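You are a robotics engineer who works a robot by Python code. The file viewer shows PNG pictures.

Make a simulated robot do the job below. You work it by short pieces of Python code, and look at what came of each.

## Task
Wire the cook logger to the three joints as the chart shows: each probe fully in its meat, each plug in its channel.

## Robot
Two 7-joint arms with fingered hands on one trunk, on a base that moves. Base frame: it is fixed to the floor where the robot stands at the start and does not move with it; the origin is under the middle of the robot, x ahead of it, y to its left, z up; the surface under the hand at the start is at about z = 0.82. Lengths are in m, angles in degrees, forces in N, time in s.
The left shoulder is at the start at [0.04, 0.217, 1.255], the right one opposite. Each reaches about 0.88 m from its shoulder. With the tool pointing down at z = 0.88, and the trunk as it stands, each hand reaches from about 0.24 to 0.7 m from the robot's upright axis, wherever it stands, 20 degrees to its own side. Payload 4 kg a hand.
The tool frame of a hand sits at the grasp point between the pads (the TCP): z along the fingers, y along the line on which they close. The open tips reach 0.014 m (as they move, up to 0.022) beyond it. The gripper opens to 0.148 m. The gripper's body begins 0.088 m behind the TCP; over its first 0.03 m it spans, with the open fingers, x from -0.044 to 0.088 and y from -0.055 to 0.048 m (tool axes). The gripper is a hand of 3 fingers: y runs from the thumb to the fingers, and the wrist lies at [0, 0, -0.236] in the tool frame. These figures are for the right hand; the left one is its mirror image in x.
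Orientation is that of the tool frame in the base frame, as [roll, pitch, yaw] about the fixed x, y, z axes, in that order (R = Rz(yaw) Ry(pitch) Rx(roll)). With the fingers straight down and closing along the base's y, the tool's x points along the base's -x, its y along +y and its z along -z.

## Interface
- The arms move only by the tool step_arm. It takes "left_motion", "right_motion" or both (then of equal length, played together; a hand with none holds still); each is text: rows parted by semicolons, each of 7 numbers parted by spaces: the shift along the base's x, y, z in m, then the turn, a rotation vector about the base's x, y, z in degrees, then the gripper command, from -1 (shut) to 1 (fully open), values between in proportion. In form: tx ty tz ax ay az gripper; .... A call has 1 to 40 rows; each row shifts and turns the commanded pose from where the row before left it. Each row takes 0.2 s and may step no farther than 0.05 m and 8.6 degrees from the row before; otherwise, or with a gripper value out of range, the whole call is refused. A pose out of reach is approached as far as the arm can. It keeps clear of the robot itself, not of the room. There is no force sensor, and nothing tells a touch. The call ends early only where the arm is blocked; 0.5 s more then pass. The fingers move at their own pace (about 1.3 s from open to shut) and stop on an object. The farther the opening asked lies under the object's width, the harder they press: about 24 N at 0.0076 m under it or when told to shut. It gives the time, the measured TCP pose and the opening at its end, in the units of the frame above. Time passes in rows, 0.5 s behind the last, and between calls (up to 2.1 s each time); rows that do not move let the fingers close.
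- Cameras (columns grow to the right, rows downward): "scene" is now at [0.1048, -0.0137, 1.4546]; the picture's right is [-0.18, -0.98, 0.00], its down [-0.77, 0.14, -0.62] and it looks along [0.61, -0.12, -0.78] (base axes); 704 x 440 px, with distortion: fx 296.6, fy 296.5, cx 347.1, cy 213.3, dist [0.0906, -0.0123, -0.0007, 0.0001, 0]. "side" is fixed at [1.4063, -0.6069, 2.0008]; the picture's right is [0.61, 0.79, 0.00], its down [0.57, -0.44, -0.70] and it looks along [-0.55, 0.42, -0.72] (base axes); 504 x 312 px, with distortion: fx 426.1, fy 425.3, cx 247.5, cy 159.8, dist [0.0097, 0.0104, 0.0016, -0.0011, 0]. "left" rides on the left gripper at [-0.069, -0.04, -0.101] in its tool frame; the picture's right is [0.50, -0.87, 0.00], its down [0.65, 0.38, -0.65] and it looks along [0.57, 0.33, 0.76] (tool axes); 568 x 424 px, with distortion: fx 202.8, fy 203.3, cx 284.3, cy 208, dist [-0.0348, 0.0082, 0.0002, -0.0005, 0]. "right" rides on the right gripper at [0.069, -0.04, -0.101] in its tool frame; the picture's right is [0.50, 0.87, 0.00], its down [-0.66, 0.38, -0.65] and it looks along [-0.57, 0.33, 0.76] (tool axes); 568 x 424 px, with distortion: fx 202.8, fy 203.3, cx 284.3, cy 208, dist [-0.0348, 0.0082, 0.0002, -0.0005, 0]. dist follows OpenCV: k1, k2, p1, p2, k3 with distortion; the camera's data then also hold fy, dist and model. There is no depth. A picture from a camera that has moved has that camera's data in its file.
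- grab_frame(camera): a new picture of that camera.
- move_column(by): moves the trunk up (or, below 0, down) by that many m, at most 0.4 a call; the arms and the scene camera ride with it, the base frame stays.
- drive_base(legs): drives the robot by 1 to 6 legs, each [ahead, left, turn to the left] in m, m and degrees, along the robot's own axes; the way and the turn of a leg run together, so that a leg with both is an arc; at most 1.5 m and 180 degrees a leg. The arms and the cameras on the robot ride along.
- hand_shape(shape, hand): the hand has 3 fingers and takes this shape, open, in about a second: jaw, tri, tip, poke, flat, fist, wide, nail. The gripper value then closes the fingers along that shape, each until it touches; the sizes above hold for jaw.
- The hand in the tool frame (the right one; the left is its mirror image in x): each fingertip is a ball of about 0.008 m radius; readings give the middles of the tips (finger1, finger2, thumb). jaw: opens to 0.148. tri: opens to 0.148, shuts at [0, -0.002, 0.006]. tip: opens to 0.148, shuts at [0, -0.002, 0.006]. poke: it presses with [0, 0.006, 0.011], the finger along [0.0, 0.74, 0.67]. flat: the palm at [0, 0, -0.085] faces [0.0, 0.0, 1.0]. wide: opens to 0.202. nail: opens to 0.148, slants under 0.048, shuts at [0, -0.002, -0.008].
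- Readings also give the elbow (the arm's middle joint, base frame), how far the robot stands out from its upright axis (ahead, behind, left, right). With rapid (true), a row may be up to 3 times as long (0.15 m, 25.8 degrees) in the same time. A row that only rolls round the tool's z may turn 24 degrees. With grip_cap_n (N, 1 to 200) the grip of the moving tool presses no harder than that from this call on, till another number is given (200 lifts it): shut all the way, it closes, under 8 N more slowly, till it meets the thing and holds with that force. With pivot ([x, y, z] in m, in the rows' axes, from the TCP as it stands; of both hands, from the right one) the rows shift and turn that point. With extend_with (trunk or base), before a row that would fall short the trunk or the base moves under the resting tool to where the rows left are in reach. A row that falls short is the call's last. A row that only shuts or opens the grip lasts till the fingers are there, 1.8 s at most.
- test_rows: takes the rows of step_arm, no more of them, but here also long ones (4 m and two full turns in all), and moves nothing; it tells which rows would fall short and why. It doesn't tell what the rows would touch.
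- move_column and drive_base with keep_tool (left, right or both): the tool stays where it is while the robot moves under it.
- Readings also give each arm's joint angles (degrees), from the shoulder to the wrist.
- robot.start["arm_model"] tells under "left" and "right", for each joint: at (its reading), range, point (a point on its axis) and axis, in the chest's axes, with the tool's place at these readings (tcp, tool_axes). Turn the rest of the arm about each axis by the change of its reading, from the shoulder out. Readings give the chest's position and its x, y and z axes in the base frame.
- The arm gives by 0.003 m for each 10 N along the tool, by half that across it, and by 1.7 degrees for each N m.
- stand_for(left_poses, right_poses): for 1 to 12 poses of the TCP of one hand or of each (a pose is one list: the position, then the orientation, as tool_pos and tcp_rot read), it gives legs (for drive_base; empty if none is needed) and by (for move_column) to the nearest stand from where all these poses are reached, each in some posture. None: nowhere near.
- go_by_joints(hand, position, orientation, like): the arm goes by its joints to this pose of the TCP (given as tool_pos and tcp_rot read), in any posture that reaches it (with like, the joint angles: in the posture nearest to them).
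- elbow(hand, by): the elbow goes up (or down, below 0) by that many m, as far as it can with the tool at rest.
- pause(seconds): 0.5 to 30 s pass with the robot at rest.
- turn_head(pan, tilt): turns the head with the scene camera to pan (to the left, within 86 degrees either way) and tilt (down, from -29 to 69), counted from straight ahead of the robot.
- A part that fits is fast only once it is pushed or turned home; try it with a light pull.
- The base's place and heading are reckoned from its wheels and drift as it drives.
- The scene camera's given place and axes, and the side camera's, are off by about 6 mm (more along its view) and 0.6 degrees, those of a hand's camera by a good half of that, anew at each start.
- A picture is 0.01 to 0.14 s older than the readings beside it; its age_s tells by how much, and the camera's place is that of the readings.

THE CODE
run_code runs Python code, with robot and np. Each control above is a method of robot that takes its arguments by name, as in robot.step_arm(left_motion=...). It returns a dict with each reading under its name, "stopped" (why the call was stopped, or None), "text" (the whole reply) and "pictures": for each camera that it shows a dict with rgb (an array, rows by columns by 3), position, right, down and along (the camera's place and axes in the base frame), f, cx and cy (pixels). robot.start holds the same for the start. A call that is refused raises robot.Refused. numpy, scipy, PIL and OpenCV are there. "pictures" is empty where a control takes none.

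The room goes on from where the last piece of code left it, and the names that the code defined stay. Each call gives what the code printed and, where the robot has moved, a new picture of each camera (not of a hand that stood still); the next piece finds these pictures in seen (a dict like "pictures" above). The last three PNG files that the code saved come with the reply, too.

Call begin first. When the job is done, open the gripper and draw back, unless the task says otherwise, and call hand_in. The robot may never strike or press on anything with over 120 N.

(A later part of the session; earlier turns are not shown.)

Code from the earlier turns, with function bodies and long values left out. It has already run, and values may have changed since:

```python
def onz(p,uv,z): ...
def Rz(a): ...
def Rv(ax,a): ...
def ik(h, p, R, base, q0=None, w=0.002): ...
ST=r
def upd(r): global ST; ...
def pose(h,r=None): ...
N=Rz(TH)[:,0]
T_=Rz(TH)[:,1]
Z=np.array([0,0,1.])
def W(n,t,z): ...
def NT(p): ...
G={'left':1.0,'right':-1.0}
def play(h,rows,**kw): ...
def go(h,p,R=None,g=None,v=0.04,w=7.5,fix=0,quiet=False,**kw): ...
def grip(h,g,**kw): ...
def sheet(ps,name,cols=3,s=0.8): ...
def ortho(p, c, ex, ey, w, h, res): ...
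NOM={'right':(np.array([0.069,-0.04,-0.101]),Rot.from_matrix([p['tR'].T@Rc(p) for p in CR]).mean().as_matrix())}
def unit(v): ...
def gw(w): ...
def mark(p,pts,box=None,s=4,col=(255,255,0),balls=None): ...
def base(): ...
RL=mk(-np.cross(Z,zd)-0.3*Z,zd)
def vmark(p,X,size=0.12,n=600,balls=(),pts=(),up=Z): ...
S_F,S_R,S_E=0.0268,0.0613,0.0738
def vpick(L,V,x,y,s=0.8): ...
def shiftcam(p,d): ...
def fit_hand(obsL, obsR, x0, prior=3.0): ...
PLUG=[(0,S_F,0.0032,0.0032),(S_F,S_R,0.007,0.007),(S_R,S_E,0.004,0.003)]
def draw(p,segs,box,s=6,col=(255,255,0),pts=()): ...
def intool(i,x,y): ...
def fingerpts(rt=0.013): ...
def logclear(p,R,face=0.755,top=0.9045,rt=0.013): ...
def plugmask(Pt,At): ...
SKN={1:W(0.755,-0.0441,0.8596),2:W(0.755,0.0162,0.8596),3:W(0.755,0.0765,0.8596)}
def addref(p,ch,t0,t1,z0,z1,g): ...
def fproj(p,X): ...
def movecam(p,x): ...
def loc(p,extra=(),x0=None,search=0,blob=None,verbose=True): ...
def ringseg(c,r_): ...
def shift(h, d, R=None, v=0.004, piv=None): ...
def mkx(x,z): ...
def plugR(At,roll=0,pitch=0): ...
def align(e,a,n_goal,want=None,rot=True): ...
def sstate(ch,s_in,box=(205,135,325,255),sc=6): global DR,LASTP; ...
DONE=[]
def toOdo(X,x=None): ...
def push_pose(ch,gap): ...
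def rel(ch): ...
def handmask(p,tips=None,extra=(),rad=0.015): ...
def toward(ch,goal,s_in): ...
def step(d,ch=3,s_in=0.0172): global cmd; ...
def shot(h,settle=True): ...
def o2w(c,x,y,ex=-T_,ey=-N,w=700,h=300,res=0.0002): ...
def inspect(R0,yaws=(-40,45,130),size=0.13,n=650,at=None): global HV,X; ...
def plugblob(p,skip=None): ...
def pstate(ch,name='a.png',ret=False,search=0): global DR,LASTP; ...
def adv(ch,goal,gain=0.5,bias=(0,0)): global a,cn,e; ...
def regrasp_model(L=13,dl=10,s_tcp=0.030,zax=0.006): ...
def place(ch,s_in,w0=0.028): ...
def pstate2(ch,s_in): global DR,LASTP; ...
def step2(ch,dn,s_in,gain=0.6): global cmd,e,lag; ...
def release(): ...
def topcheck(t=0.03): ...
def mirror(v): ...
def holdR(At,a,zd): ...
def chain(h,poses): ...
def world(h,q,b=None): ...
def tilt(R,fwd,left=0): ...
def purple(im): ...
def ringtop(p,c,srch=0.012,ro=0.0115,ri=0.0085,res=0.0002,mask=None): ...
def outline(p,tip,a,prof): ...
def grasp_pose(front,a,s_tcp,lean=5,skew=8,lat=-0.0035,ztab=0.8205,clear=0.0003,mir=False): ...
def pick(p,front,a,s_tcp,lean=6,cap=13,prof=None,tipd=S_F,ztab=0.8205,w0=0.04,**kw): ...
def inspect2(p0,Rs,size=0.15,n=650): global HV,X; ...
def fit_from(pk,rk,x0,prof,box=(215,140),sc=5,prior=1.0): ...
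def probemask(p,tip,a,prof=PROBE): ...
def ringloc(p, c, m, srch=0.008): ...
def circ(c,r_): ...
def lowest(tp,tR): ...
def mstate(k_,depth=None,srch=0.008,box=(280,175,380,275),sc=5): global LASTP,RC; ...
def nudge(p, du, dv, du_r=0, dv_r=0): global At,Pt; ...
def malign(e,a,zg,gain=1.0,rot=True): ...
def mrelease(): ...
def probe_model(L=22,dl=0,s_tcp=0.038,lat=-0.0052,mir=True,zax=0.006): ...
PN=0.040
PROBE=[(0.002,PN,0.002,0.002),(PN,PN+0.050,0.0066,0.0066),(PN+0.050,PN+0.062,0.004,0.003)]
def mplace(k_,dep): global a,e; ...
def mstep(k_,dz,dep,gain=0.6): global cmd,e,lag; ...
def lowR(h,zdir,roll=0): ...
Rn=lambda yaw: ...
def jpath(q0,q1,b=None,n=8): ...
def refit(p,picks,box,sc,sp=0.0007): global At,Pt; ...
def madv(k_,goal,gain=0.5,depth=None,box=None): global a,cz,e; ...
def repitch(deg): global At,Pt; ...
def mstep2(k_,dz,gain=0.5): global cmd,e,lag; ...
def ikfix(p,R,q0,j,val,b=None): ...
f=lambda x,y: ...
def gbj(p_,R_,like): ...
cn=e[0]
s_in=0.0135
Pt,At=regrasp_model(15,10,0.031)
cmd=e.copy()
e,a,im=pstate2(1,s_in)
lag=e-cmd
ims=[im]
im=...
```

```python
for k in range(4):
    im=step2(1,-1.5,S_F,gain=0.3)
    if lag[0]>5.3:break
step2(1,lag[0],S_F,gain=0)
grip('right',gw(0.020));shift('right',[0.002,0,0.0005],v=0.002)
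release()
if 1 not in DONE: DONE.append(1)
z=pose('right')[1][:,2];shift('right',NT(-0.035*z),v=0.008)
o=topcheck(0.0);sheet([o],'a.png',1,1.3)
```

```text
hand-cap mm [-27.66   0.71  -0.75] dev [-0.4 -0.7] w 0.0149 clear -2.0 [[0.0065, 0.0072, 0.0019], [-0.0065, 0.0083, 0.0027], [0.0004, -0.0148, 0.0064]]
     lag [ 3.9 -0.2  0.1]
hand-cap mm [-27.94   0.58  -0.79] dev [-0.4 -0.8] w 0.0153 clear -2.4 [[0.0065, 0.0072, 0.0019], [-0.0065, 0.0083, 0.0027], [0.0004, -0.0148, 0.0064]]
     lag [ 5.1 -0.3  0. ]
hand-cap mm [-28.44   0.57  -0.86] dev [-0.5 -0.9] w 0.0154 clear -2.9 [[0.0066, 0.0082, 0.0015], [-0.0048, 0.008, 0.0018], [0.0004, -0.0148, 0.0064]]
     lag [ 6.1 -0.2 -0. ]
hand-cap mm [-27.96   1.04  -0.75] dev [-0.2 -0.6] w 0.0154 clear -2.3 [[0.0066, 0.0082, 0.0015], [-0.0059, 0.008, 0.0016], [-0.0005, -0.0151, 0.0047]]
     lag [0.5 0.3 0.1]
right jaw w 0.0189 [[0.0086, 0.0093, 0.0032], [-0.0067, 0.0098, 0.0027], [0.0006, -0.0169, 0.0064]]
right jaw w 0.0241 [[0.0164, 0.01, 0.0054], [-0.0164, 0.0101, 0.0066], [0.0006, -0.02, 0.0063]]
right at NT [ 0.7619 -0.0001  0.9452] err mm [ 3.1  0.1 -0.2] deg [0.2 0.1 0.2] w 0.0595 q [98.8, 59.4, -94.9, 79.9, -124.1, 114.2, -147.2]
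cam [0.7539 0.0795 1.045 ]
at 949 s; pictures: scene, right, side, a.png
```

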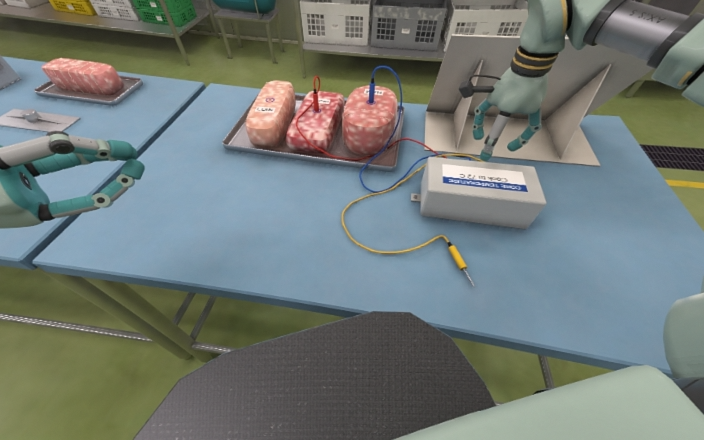

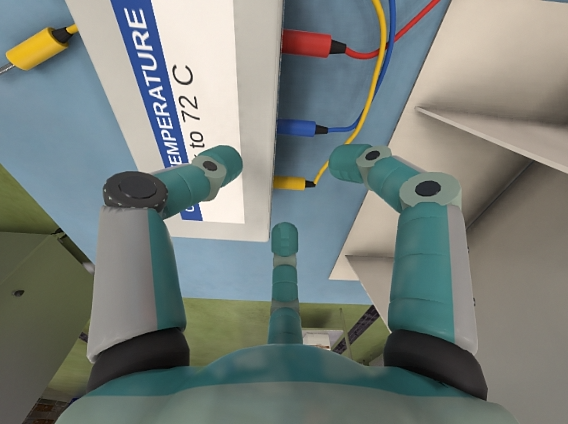

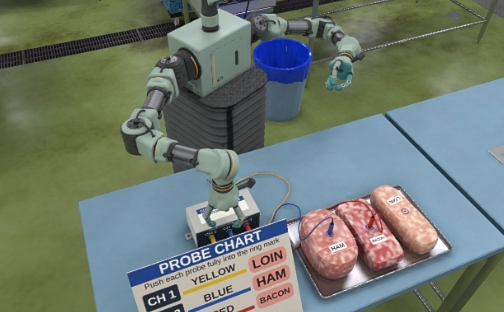

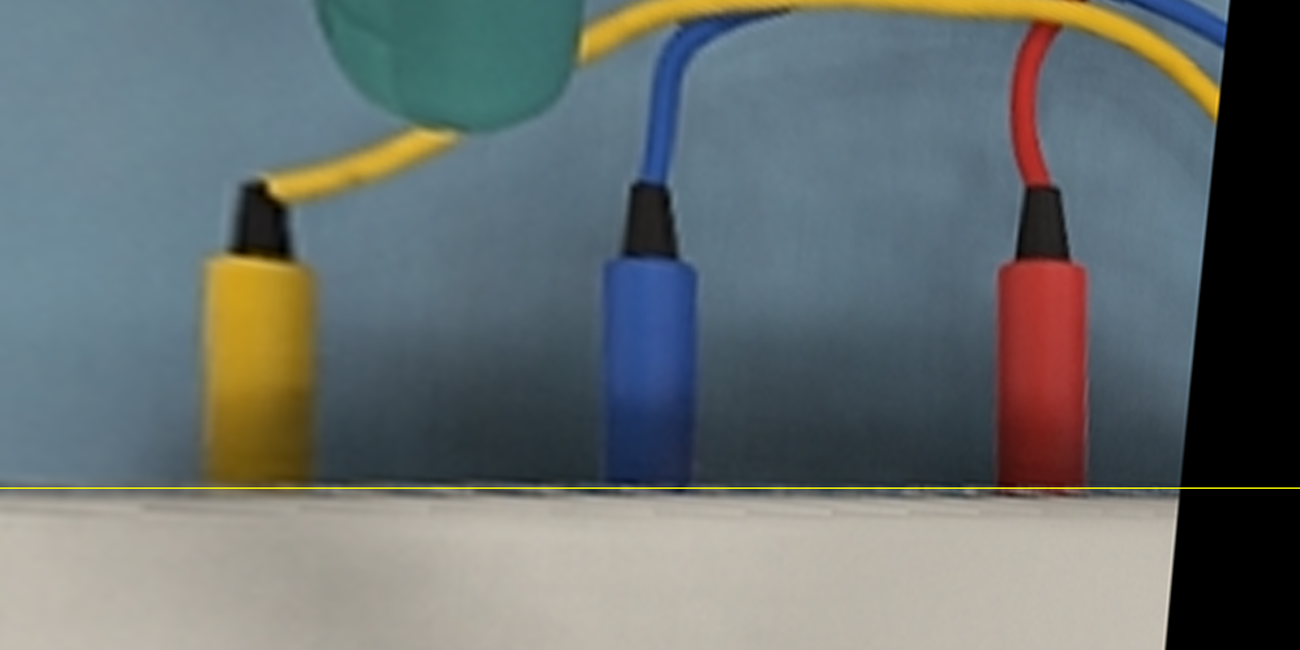

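```python
s1=seen['scene']
pr,pt_=NT(onz(s1,(451,245.5),0.8275)),NT(onz(s1,(473.5,285),0.8275));print(pr,pt_)
ap=unit(W(*(pt_-pr)));front=W(*pr)+ap*0.05
gp,gR=grasp_pose(front,ap,0.033,5,mir=True,skew=0,lat=-0.0045)
path=[(W(0.75,0.0,1.0),pose('right')[1]),(gp+Z*0.15,gR),(gp+Z*0.045,gR)]
t=chain('right',path+[(gp,gR)])
if 'every row' in t:
    for p_,R_ in path: go('right',p_,R_,g=gw(0.045),v=0.022,w=6)
    p=shot('right');c=front-ap*0.005;ey_=np.cross(ap,Z);o=ortho(p,c,ap,ey_,800,300,0.0002)
    sheet([o],'a.png',1,1.5)
```

```text
[0.5705 0.0613 0.8275] [0.4898 0.026  0.8275]
[1, 6, 8, 9] every row is in reach
right at NT [0.7498 0.0007 1.0004] err mm [ 0.2 -0.7 -0.4] deg [0. 0. 0.] w 0.044 q [106.8, 59.5, -97.1, 81.1, -125.1, 122.0, -150.3]
right at NT [0.5547 0.0577 0.9873] err mm [-1.1  1.1 -1. ] deg [-0.   0.2 -0.3] w 0.044 q [86.2, 63.5, -67.6, 125.1, -129.1, 139.2, -18.3]
right at NT [0.5537 0.0597 0.8804] err mm [-0.1 -0.9  0.9] deg [ 0.3 -0.2  0.1] w 0.044 q [69.4, 63.9, -69.0, 126.9, -134.5, 123.8, -10.0]
at 957 s; pictures: scene, right, side, a.png
```

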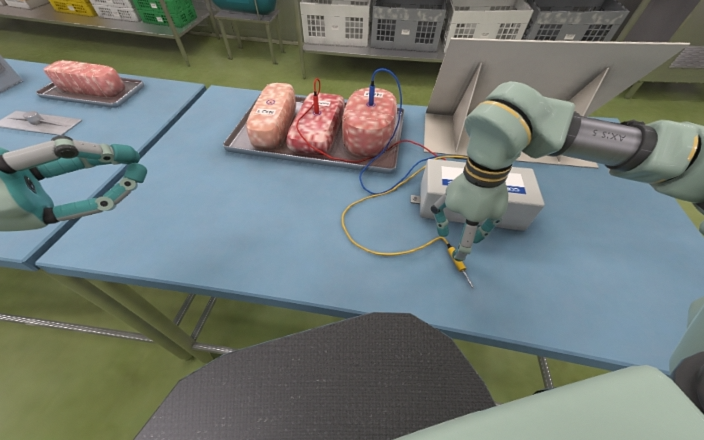

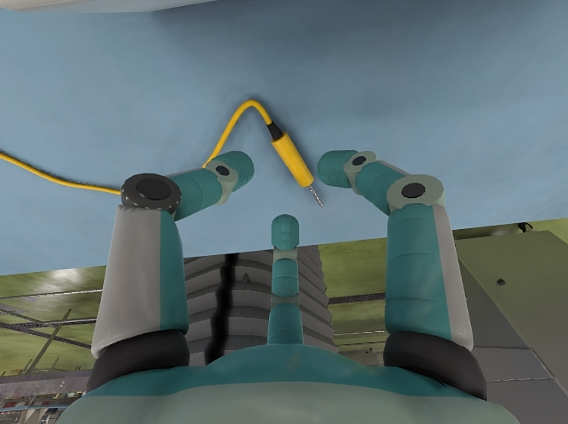

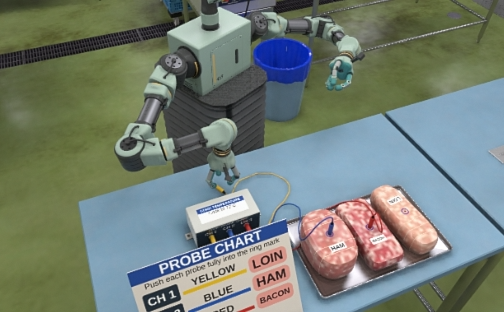

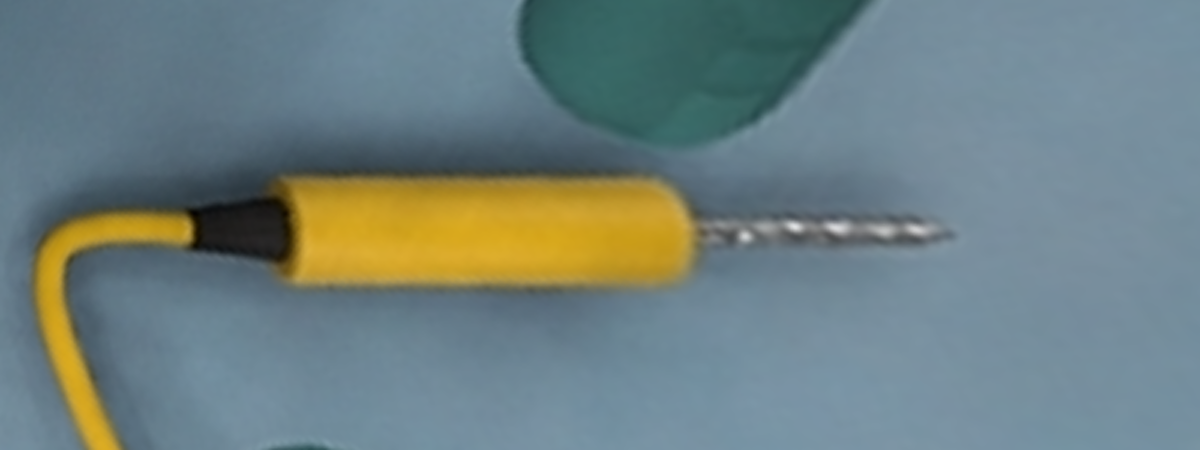

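```python
rear=o2w(c,281/1.5,231/1.5,ex=ap,ey=ey_,w=800,h=300);tipp=o2w(c,955/1.5,233/1.5,ex=ap,ey=ey_,w=800,h=300)
a=unit(tipp-rear);front=rear+a*0.05;print(NT(rear),NT(tipp),NT(a))
gp,gR=grasp_pose(front,a,0.0325,5,mir=True,skew=0,lat=-0.0045,clear=-0.0016);print('camera',NT(gp+gR@NOM['right'][0]))
gp,gR,Pt,At=pick(p,front,a,0.0325,lean=5,prof=PROBE,tipd=PN,mir=True,skew=0,lat=-0.0045,cap=12,clear=-0.0016)
print(Pt,At,NT(gp))
```

```text
[0.5678 0.0611 0.8275] [0.4854 0.0253 0.8275] [-0.9173 -0.3981  0.    ]
camera [0.6375 0.0529 0.929 ]
hover err [ 0.3 -0.4 -1.5]
down err [-0.4  0.2 -2.2]
right jaw w 0.0171 [[0.016, 0.0077, 0.0054], [-0.0107, 0.0053, 0.0066], [0.0006, -0.0183, 0.0051]]
right jaw w 0.015 [[0.0157, 0.009, 0.0059], [-0.0067, -0.0002, 0.0031], [-0.001, -0.0121, 0.0046]]
[-0.0322  0.0641  0.0134] [-0.4994  0.8619  0.0874] [0.5504 0.0585 0.8344]
at 965 s; pictures: scene, right, side, a.png
```

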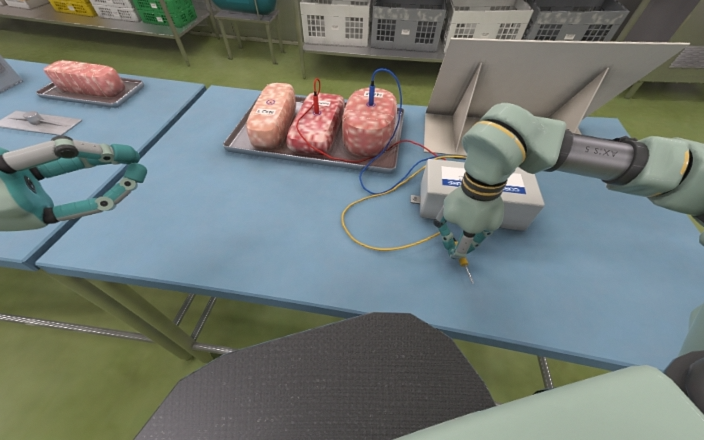

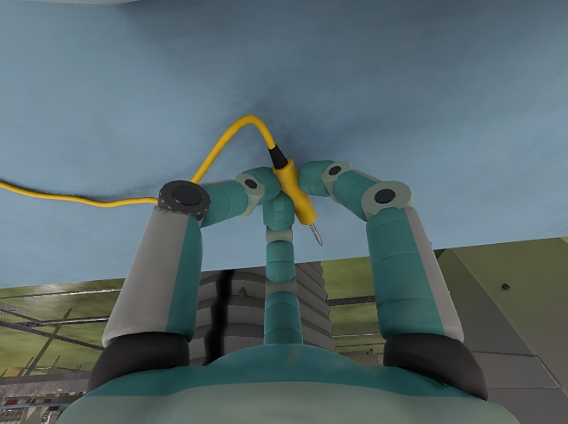

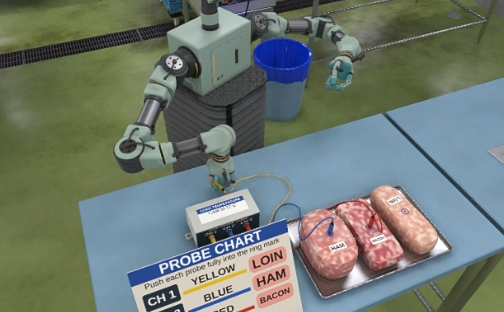

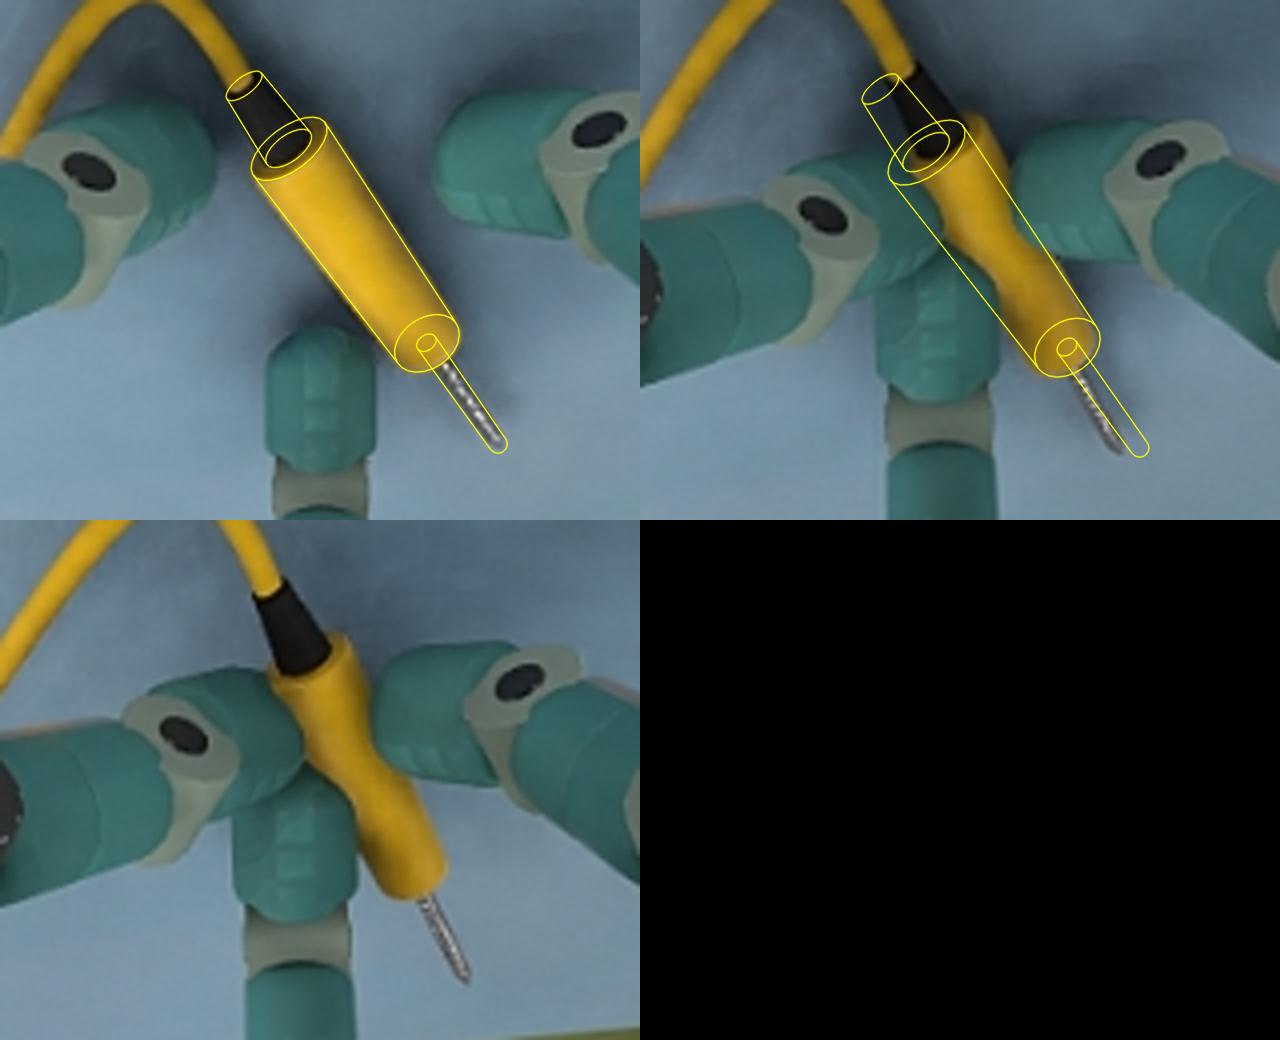

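```python
Pt=np.array([-0.030,0.067,0.012]);At=unit([-0.46,0.885,0.05])
path=[(W(0.56,0.06,0.97),gR),(W(0.60,0.08,1.02),gR),(W(0.67,0.21,1.04),Rn(90)),(W(0.70,0.27,1.02),Rn(90))]
t=chain('right',path+[(W(0.70,0.27,1.02),Rn(55))])
if 'every row' in t:
    for p_,R_ in path[:3]:
        r=go('right',p_,R_,v=0.014,w=4)
        if r.get('stopped') or ST['right_width']<0.008:break
    print(ST['right_fingertips'])
    if ST['right_width']>0.011 and ST['right_joint angles'][2]<0: inspect2(W(0.70,0.27,1.02),[Rn(90),Rn(55)])
```

```text
[2, 3, 8, 9, 11] every row is in reach
right at NT [0.5599 0.0605 0.9678] err mm [ 0.1 -0.5  2.2] deg [ 0.1  0.1 -0.1] w 0.015 q [83.8, 63.4, -68.8, 124.7, -129.7, 135.7, -16.5]
right at NT [0.5994 0.0798 1.0212] err mm [ 0.6  0.2 -1.2] deg [ 0.1  0.1 -0.1] w 0.015 q [95.2, 58.2, -74.2, 112.7, -130.7, 142.1, -26.2]
right at NT [0.668  0.208  1.0388] err mm [2.  2.  1.2] deg [-0.3 -0.2  0.1] w 0.0144 q [29.3, 55.0, -17.1, 104.0, -67.3, 55.7, -99.3]
[[0.0136, 0.0098, 0.0057], [-0.0067, -0.0002, 0.0031], [0.0, -0.0117, 0.0027]]
right at NT [0.702  0.271  1.0218] err mm [-2.  -1.  -1.8] deg [ 0.3 -0.2 -0.1] w 0.0145 q [39.1, 46.2, -26.1, 94.8, -73.5, 55.9, -99.6]
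left at NT [0.6221 0.3204 0.9834] err mm [ 3.  -3.2  1.1] deg [-0.1 -0.1 -0.1] w 0.0069 q [79.8, 30.9, -101.5, 106.2, -60.2, -14.0, -51.9]
right jaw w 0.0151 [[0.0151, 0.0082, 0.0068], [-0.0067, -0.0002, 0.0031], [0.0, -0.0117, 0.0027]]
at 987 s; pictures: scene, right, left, side, a.png
```

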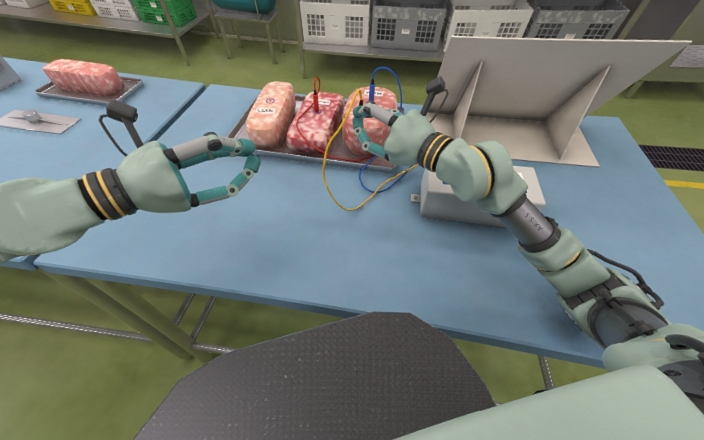

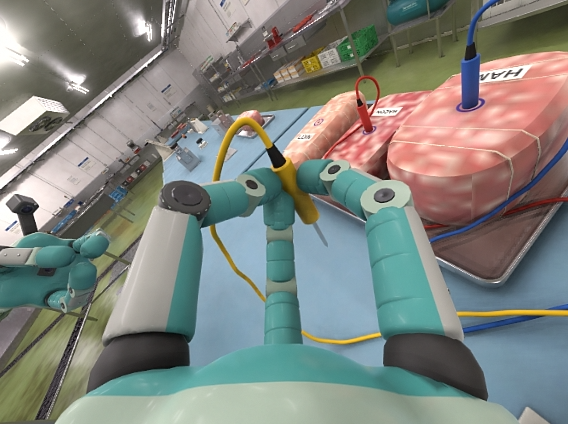

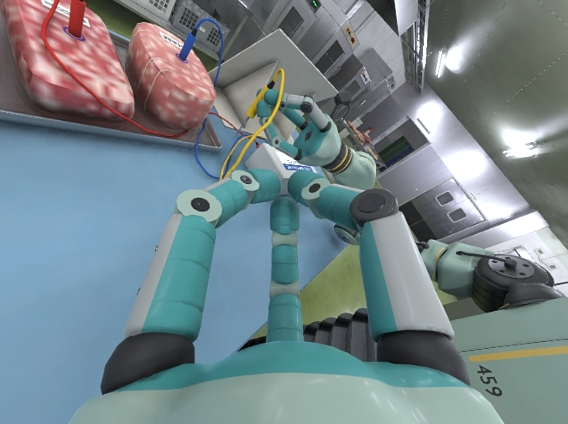

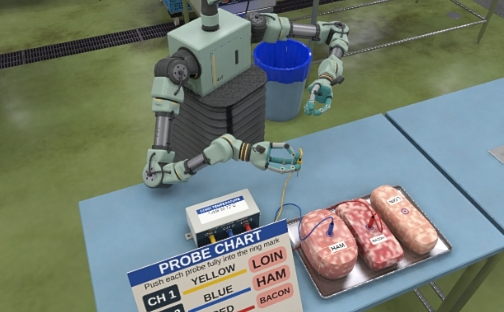

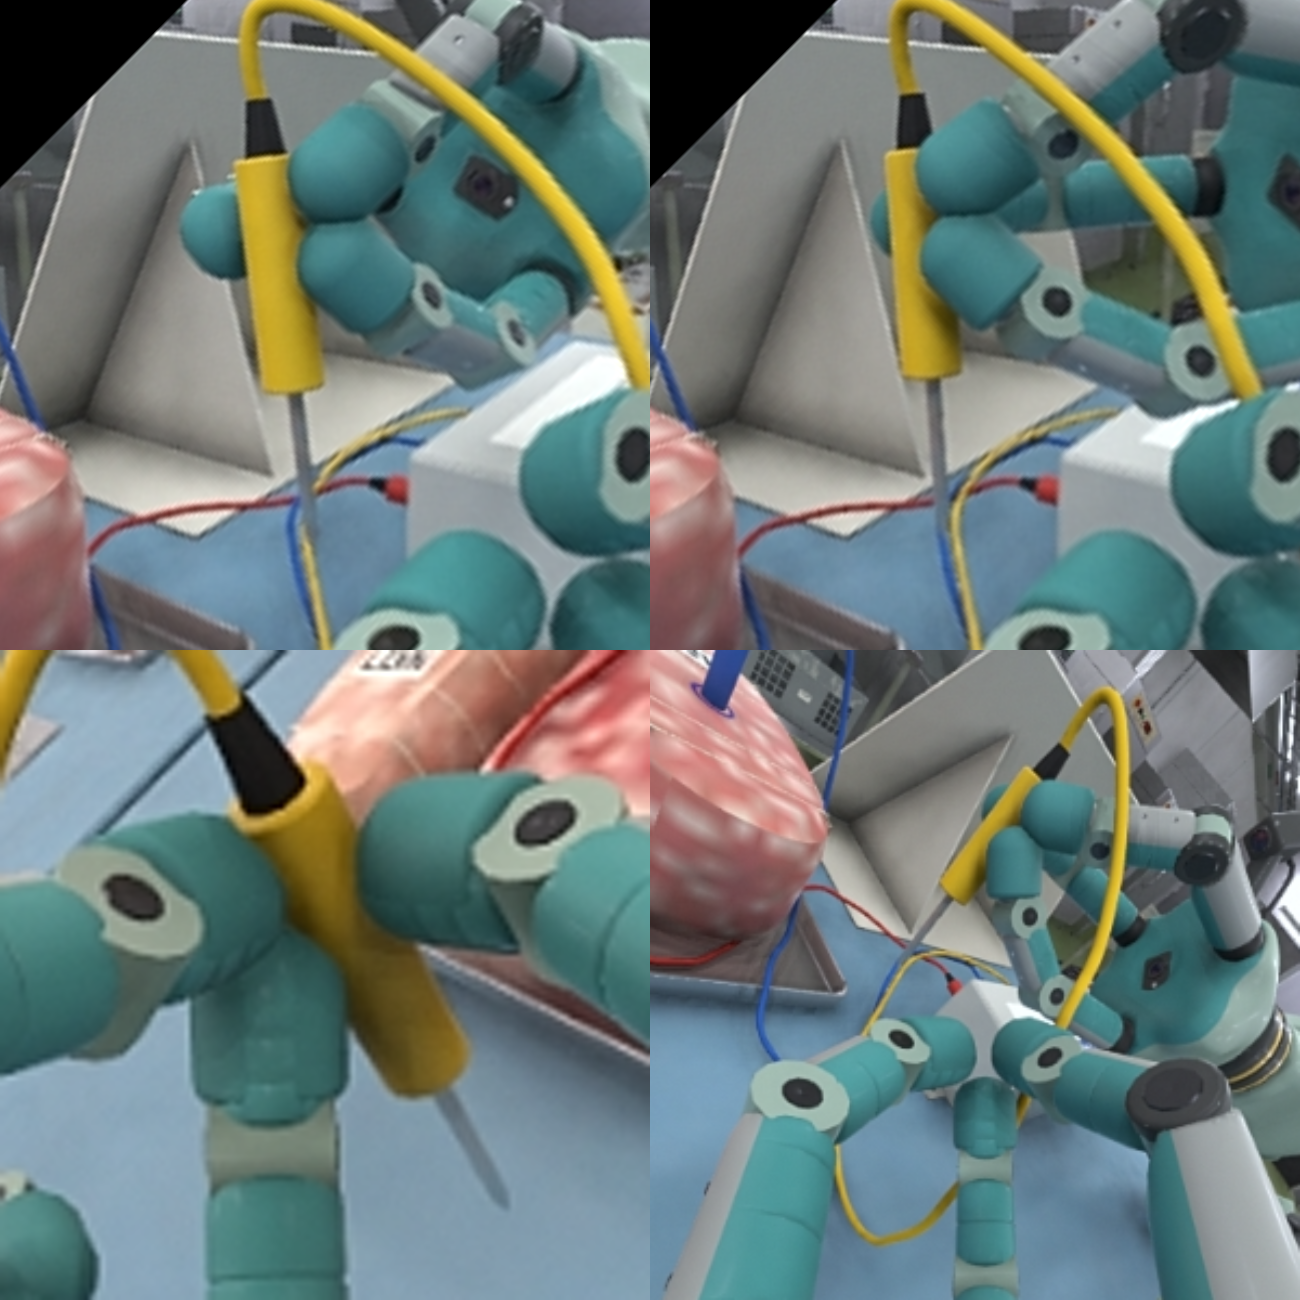

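```python
print(ST['right_joint angles'],NT(np.array(ST['right_elbow'])),ST['chest position'])
Pt,At=fit_from({0:[(0,314,548),(0.04,294,386),(0.09,264,159),(0.102,260,101)],1:[(0,293,540),(0.04,281,373),(0.09,264,152),(0.102,262,95)]},
 [(0,508,560),(0.09,281,150),(0.102,226,55)],[-32,65,14,1.7,0.2],PROBE,box=(225,135))
print(Pt,At)
pT,RT=pose('right');q=np.array(ST['right_joint angles'],float)
for v_ in np.arange(q[0],110,10):
    q,e_=ikfix(pT,RT,q,0,v_);print(q.round(0),round(e_,4),NT(world('right',q)[2][3]).round(3))
```

```text
[25.2, 39.9, -19.2, 125.5, -158.5, 47.2, -20.9] [ 0.4597 -0.1396  0.8883] [0.1454, 0.1556, 1.1373]
x [-36.4884  62.6448  11.5837   1.4672   0.0377   1.6095   1.7194  -0.2412] sd [0.2622 0.2613 0.3696 0.01   0.0079 0.29   0.3921 0.6588] res [ 1.6  1.7 -0.2 -1.6  0.3 -1.2 -0.5 -0.8  0.5 -1.7 -0.9  2.3  0.4  1.4  0.8  1.4  0.6  0.2  0.  -0.3 -0.5 -2.9 -3.5  2.1  3.3]
[-0.0365  0.0626  0.0116] [-0.5631  0.8261  0.0212]
[  25.   40.  -20.  125. -158.   47.  -21.] 0.0 [ 0.453 -0.138  0.89 ]
[  35.   52.  -39.  125. -173.   37.    9.] 0.0 [ 0.483 -0.181  0.956]
[  45.   58.  -54.  125. -186.   35.   29.] 0.0 [ 0.499 -0.194  0.999]
[  55.   60.  -67.  125. -197.   36.   43.] 0.0 [ 0.51  -0.199  1.032]
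[  65.   62.  -80.  125. -206.   37.   55.] 0.0 [ 0.518 -0.199  1.06 ]
[  75.   62.  -93.  125. -213.   40.   64.] 0.0 [ 0.526 -0.197  1.087]
[  85.   61. -106.  125. -220.   43.   73.] 0.0 [ 0.533 -0.191  1.114]
[  95.   59. -119.  125. -227.   47.   81.] 0.0 [ 0.54  -0.181  1.143]
[ 105.   55. -133.  125. -233.   53.   89.] 0.0 [ 0.547 -0.164  1.178]
at 987 s; pictures: a.png
```

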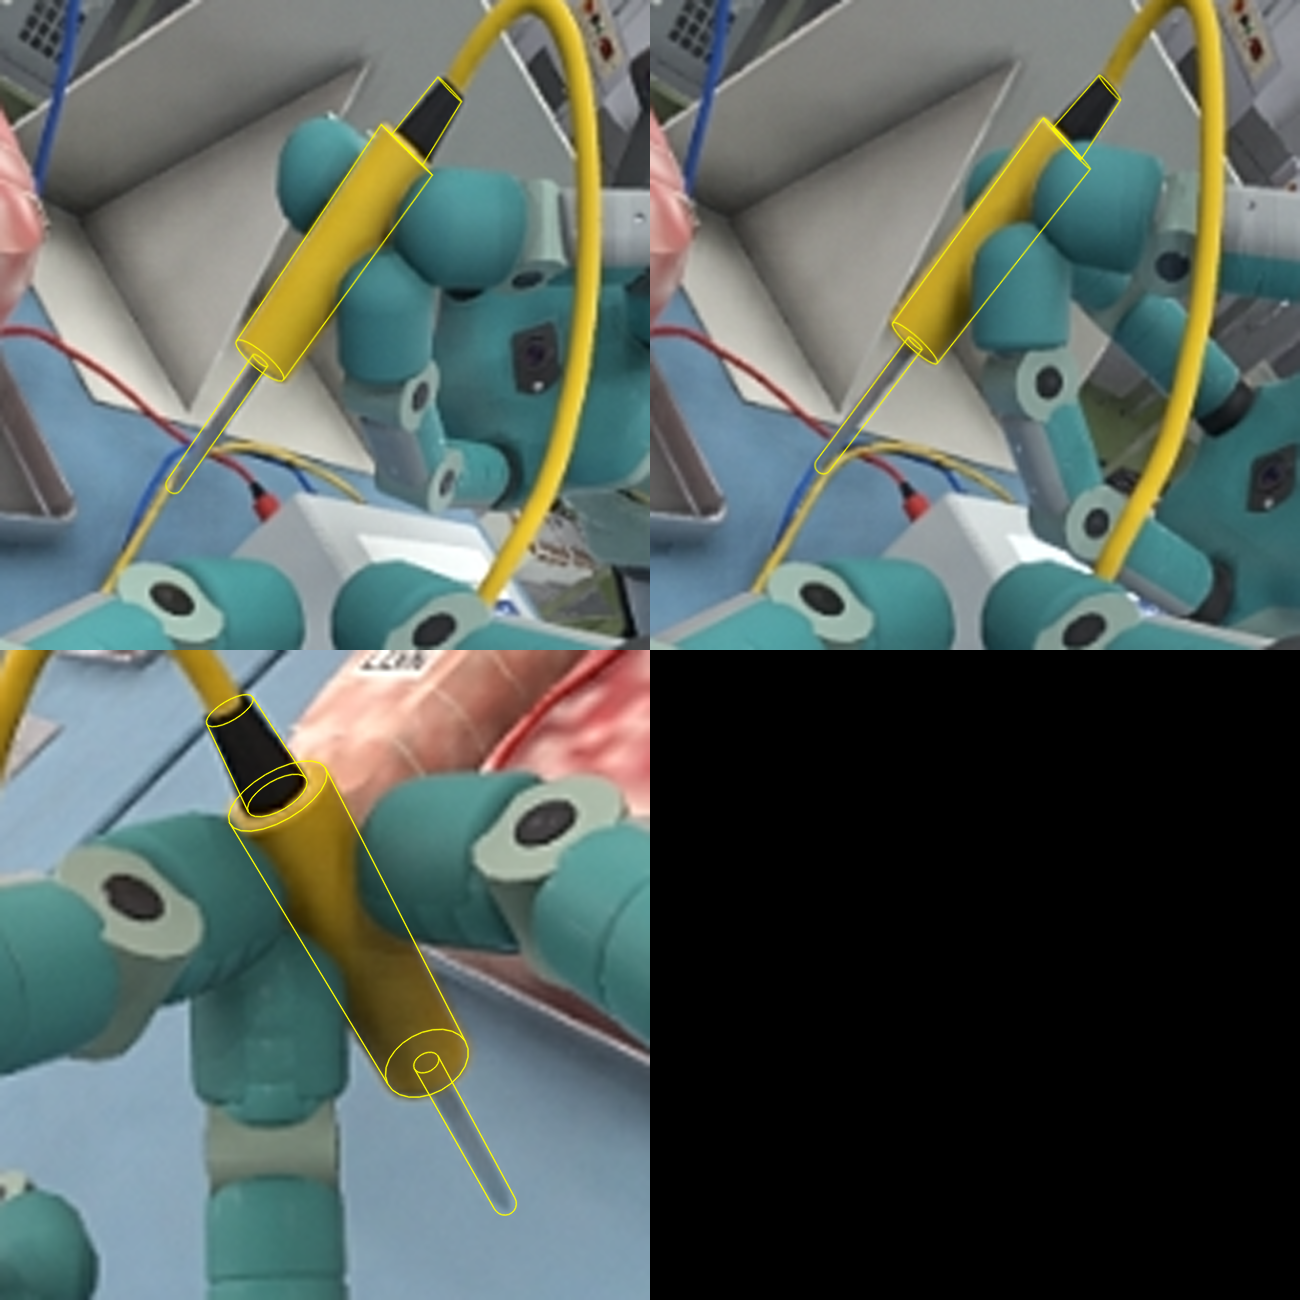

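```python
upd(robot.move_column(by=0.05))
go('left',W(0.45,0.60,1.13),RL,v=0.03,quiet=True)
go('right',W(0.70,0.28,1.06),Rn(90),v=0.012,w=3.5);print(NT(np.array(ST['right_elbow'])),ST['right_fingertips'])
pT,RT=pose('right');q=np.array(ST['right_joint angles'],float)
for v_ in np.arange(q[0],110,10):
    q,e_=ikfix(pT,RT,q,0,v_);print(q.round(0),round(e_,4),NT(world('right',q)[2][3]).round(3))
```

```text
right at NT [0.7002 0.278  1.061 ] err mm [-0.2  2.  -1. ] deg [-0.   0.2 -0.2] w 0.015 q [39.9, 47.5, -32.1, 93.5, -64.2, 50.5, -113.1]
[ 0.5007 -0.1474  1.0079] [[0.0137, 0.0073, 0.0061], [-0.0067, -0.0002, 0.0031], [0.0, -0.0117, 0.0027]]
[  40.   47.  -32.   93.  -65.   51. -113.] 0.0 [ 0.502 -0.149  1.004]
[  50.   54.  -52.   93.  -42.   41. -125.] 0.0 [ 0.516 -0.171  1.052]
[  60.   57.  -68.   93.  -23.   38. -138.] 0.0 [ 0.526 -0.178  1.088]
[  70.   58.  -83.   93.   -7.   37. -151.] 0.0 [ 0.533 -0.179  1.118]
[  80.   58.  -98.   93.    8.   38. -163.] 0.0 [ 0.541 -0.176  1.147]
[  90.   57. -114.   93.   22.   42. -176.] 0.0 [ 0.548 -0.167  1.177]
[ 100.   53. -130.   93.   35.   48. -188.] 0.0 [ 0.555 -0.151  1.211]
[ 110.   45. -150.   93.   47.   61. -202.] 0.0 [ 0.564 -0.115  1.256]
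at 994 s; pictures: scene, right, left, side
```

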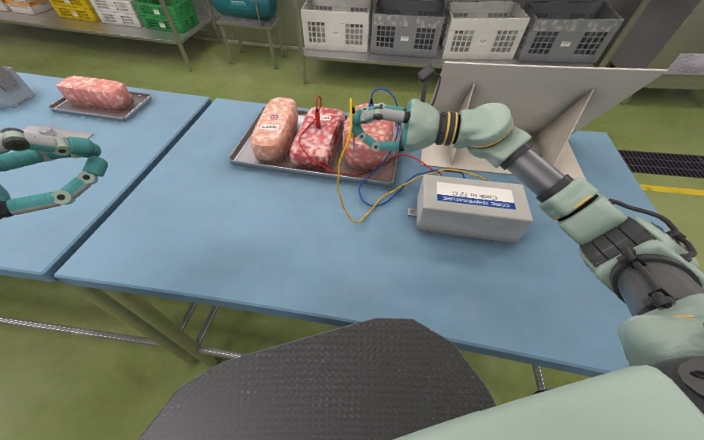

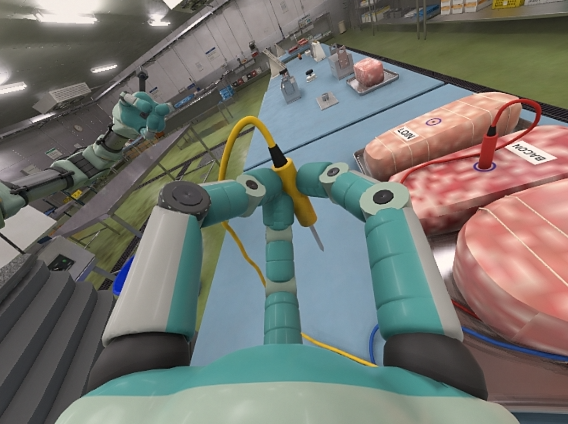

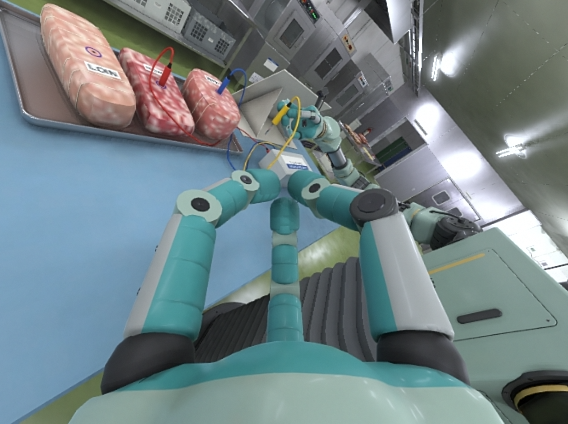

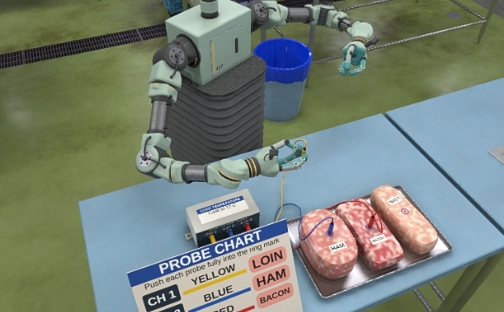

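```python
upd(robot.elbow(hand='right',by=0.09));print(ST['right_joint angles'],NT(np.array(ST['right_elbow'])),ST['right_fingertips'])
for yaw,p_ in ((70,W(0.70,0.29,1.06)),(45,W(0.72,0.30,1.06))):
    go('right',p_,Rn(yaw),v=0.012,w=3.5);print(NT(np.array(ST['right_elbow'])),ST['right_fingertips'])
    if ST['right_elbow'][2]<0.98:break
Rpd=lambda yaw,pitch: Rv(np.cross(Z,Rz(yaw)@N),pitch)@Rn(yaw)
q=np.array(ST['right_joint angles'],float)
for p_,R_ in [(W(0.72,0.28,1.04),Rpd(30,25)),(W(0.70,0.24,1.02),Rpd(20,50)),(W(0.70,0.22,1.0),Rpd(15,70))]:
    q,e_=ik('right',p_,R_,base(),q);print(q.round(0),round(e_,4),NT(world('right',q)[2][3]).round(2))
```

```text
[61.9, 58.3, -70.6, 93.6, -19.9, 37.0, -139.9] [ 0.5265 -0.1779  1.093 ] [[0.0137, 0.0073, 0.0061], [-0.0067, -0.0002, 0.0031], [0.0, -0.0117, 0.0027]]
right at NT [0.7008 0.2895 1.059 ] err mm [-0.8  0.5  1. ] deg [-0.1 -0.  -0. ] w 0.0146 q [55.3, 59.8, -66.9, 112.5, -10.9, -5.2, -129.0]
[ 0.511  -0.1923  1.0788] [[0.0132, 0.0082, 0.005], [-0.0072, -0.0019, 0.0023], [0.0, -0.0117, 0.0027]]
right at NT [0.7182 0.3016 1.0606] err mm [ 1.8 -1.6 -0.6] deg [ 0.1 -0.3  0.3] w 0.0146 q [51.7, 49.9, -64.0, 123.4, 2.1, -55.2, -122.7]
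[ 0.5246 -0.1417  1.0375] [[0.0132, 0.0082, 0.005], [-0.0072, -0.0019, 0.0023], [0.0, -0.0117, 0.0027]]
[  65.   44.  -67.  126.   48.  -97. -116.] 0.0001 [ 0.56 -0.1   1.08]
[  81.   43.  -75.  120.   88. -113. -101.] 0.0 [ 0.58 -0.09  1.15]
[  85.   41.  -77.  105.  110. -116. -105.] 0.0 [ 0.58 -0.07  1.17]
at 1000 s; pictures: scene, right, side
```

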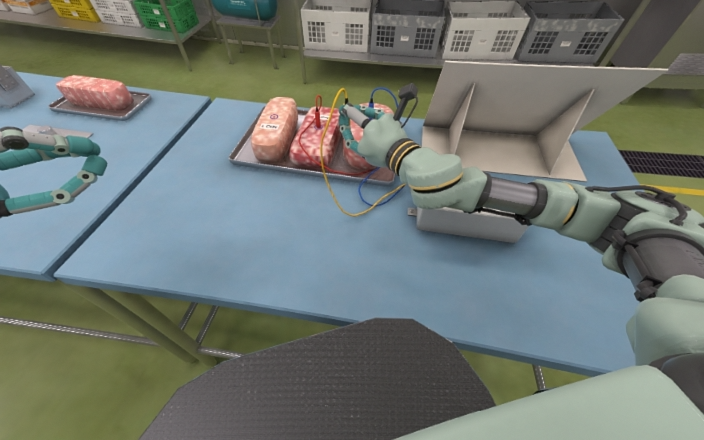

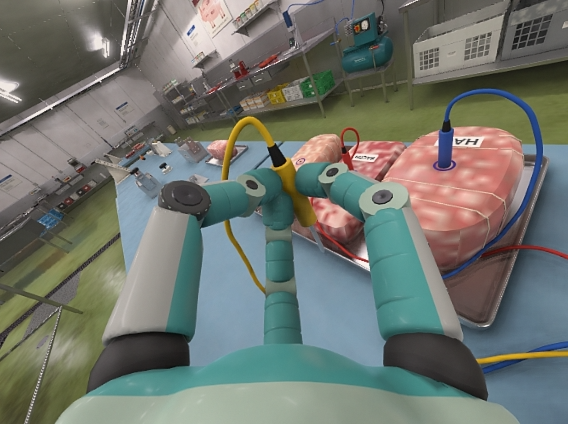

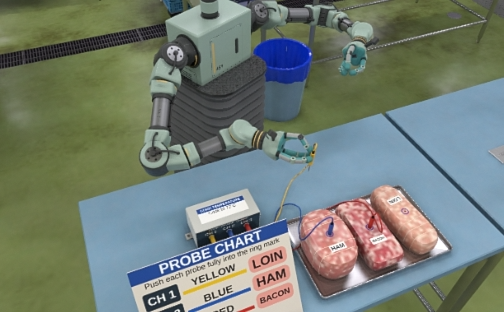

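```python
path=[(W(0.72,0.28,1.04),Rpd(30,25)),(W(0.71,0.24,1.02),Rpd(15,50)),(W(0.72,0.22,1.0),Rpd(5,65))]
t=chain('right',path)
if 'every row' in t:
    for p_,R_ in path:
        r=go('right',p_,R_,v=0.012,w=3.5);print(NT(np.array(ST['right_elbow'])),ST['right_fingertips'])
        if r.get('stopped') or ST['right_width']<0.008:break
p=shot('right');sheet([p],'a.png',1,1.6)
```

```text
[2, 4, 5] every row is in reach
right at NT [0.722  0.2802 1.041 ] err mm [-2.  -0.2 -1. ] deg [-0.3  0.1  0. ] w 0.0146 q [64.1, 44.3, -64.9, 126.3, 48.3, -96.9, -117.0]
[ 0.559 -0.101  1.076] [[0.0132, 0.0082, 0.005], [-0.0072, -0.0019, 0.0023], [0.0, -0.0117, 0.0027]]
right at NT [0.7096 0.2385 1.0196] err mm [0.4 1.5 0.4] deg [ 0.3  0.2 -0.3] w 0.0134 q [75.2, 40.7, -66.8, 118.5, 89.9, -124.0, -96.0]
[ 0.5806 -0.0721  1.1257] [[0.0079, 0.0049, 0.0028], [-0.0048, 0.0017, 0.0027], [0.0, -0.0117, 0.0027]]
right at NT [0.7185 0.2216 0.9993] err mm [ 1.5 -1.6  0.7] deg [-0.4  0.   0.1] w 0.0 q [79.9, 39.3, -69.8, 104.7, 106.1, -125.9, -91.6]
[ 0.5841 -0.0584  1.1455] [[0.006, 0.003, 0.008], [-0.0049, 0.0032, 0.0082], [0.0006, -0.0065, 0.0059]]
at 1007 s; pictures: scene, right, side, a.png
```

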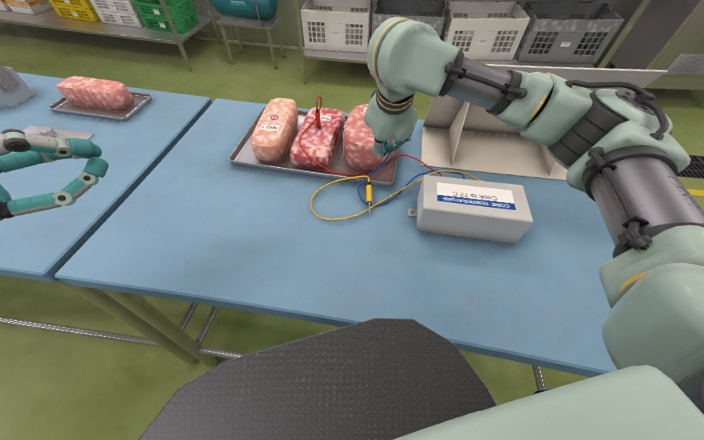

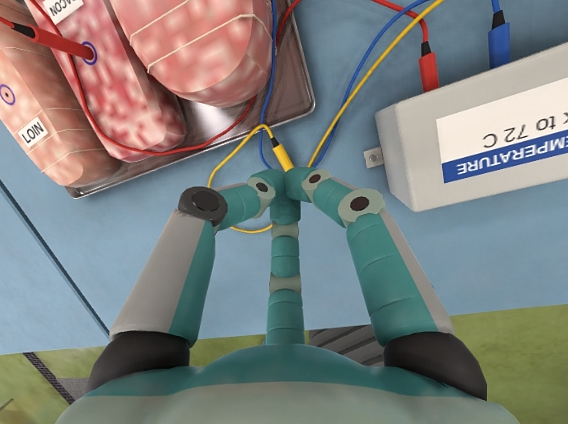

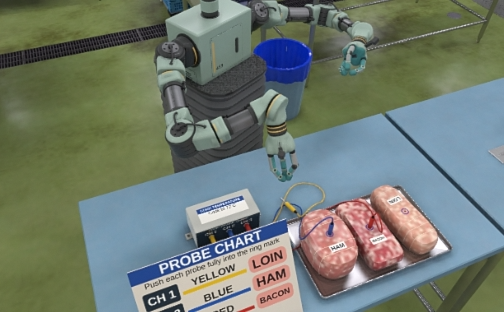

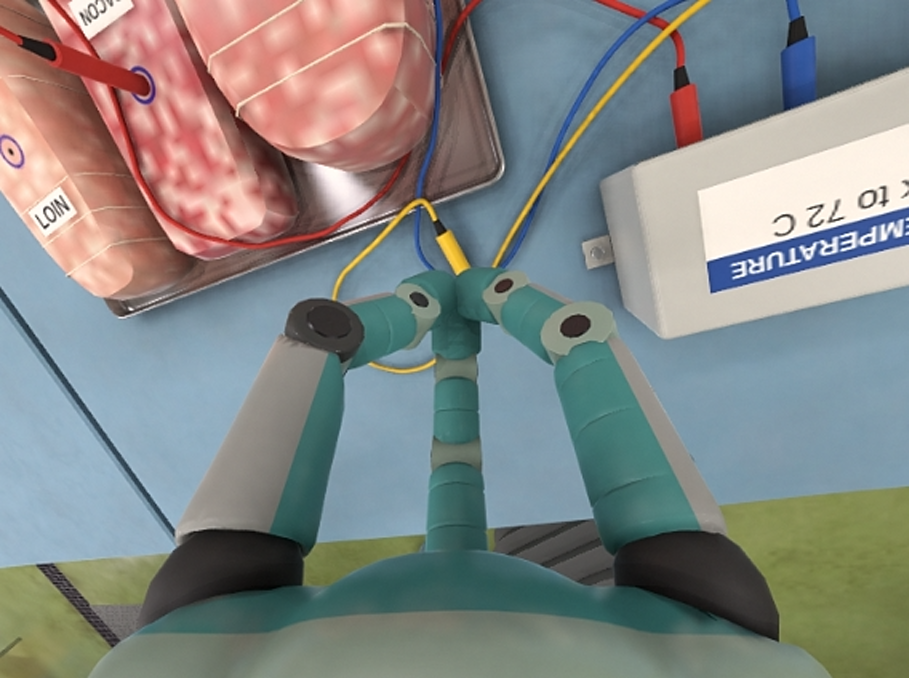

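```python
Pt,At=probe_model(0,0,0.033,lat=-0.0045)
Rd=holdR(At,-N,-Z)
go('right',W(0.72,0.27,0.96),Rd,g=gw(0.06),v=0.015,w=5)
p=shot('right');o=ortho(p,W(0.72,0.27,0.825),-T_,-N,900,700,0.0003)
r=upd(robot.hand_shape(shape='nail',hand='right'));print(r['right_width'],r['right_fingertips']);G['right']=1.0
ims=[]
for g_ in (gw(0.045),gw(0.03),gw(0.022),gw(0.014),-1):
    r=play('right',[np.r_[0,0,0,0,0,0,g_]]);print(round(g_,3),r['right_width'],r['right_fingertips']);ims.append(mark(shot('right',False),[],(150,120,420,340),1.6))
grip('right',gw(0.03))
sheet([o],'a.png',1,1.2);sheet(ims,'b.png',3,1)
```

```text
right at NT [0.7212 0.2689 0.9591] err mm [-1.2  1.1  0.9] deg [ 0.3 -0.   0.1] w 0.0605 q [81.5, 26.6, -71.7, 72.7, 122.8, -126.6, -96.4]
0.1431 [[0.0704, 0.0402, 0.0062], [-0.0698, 0.0412, 0.0055], [-0.0001, -0.0811, 0.0066]]
-0.392 0.0429 [[0.0261, 0.015, -0.0083], [-0.0258, 0.0144, -0.0075], [-0.0006, -0.0303, -0.0081]]
-0.595 0.0296 [[0.0176, 0.0099, -0.0088], [-0.0186, 0.0109, -0.0088], [-0.0002, -0.0226, -0.0092]]
-0.703 0.0217 [[0.0153, 0.0098, -0.009], [-0.0165, 0.0086, -0.0089], [0.0004, -0.019, -0.0082]]
-0.811 0.0136 [[0.0109, 0.0058, -0.0101], [-0.0109, 0.0055, -0.0094], [-0.0001, -0.0128, -0.01]]
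-1 0.0 [[0.0061, 0.0044, -0.0085], [-0.0066, 0.004, -0.0086], [0.0005, -0.006, -0.0079]]
right nail w 0.029 [[0.0204, 0.0116, -0.0079], [-0.0198, 0.0118, -0.0092], [0.0006, -0.0225, -0.0075]]
at 1020 s; pictures: scene, right, side, a.png, b.png
```

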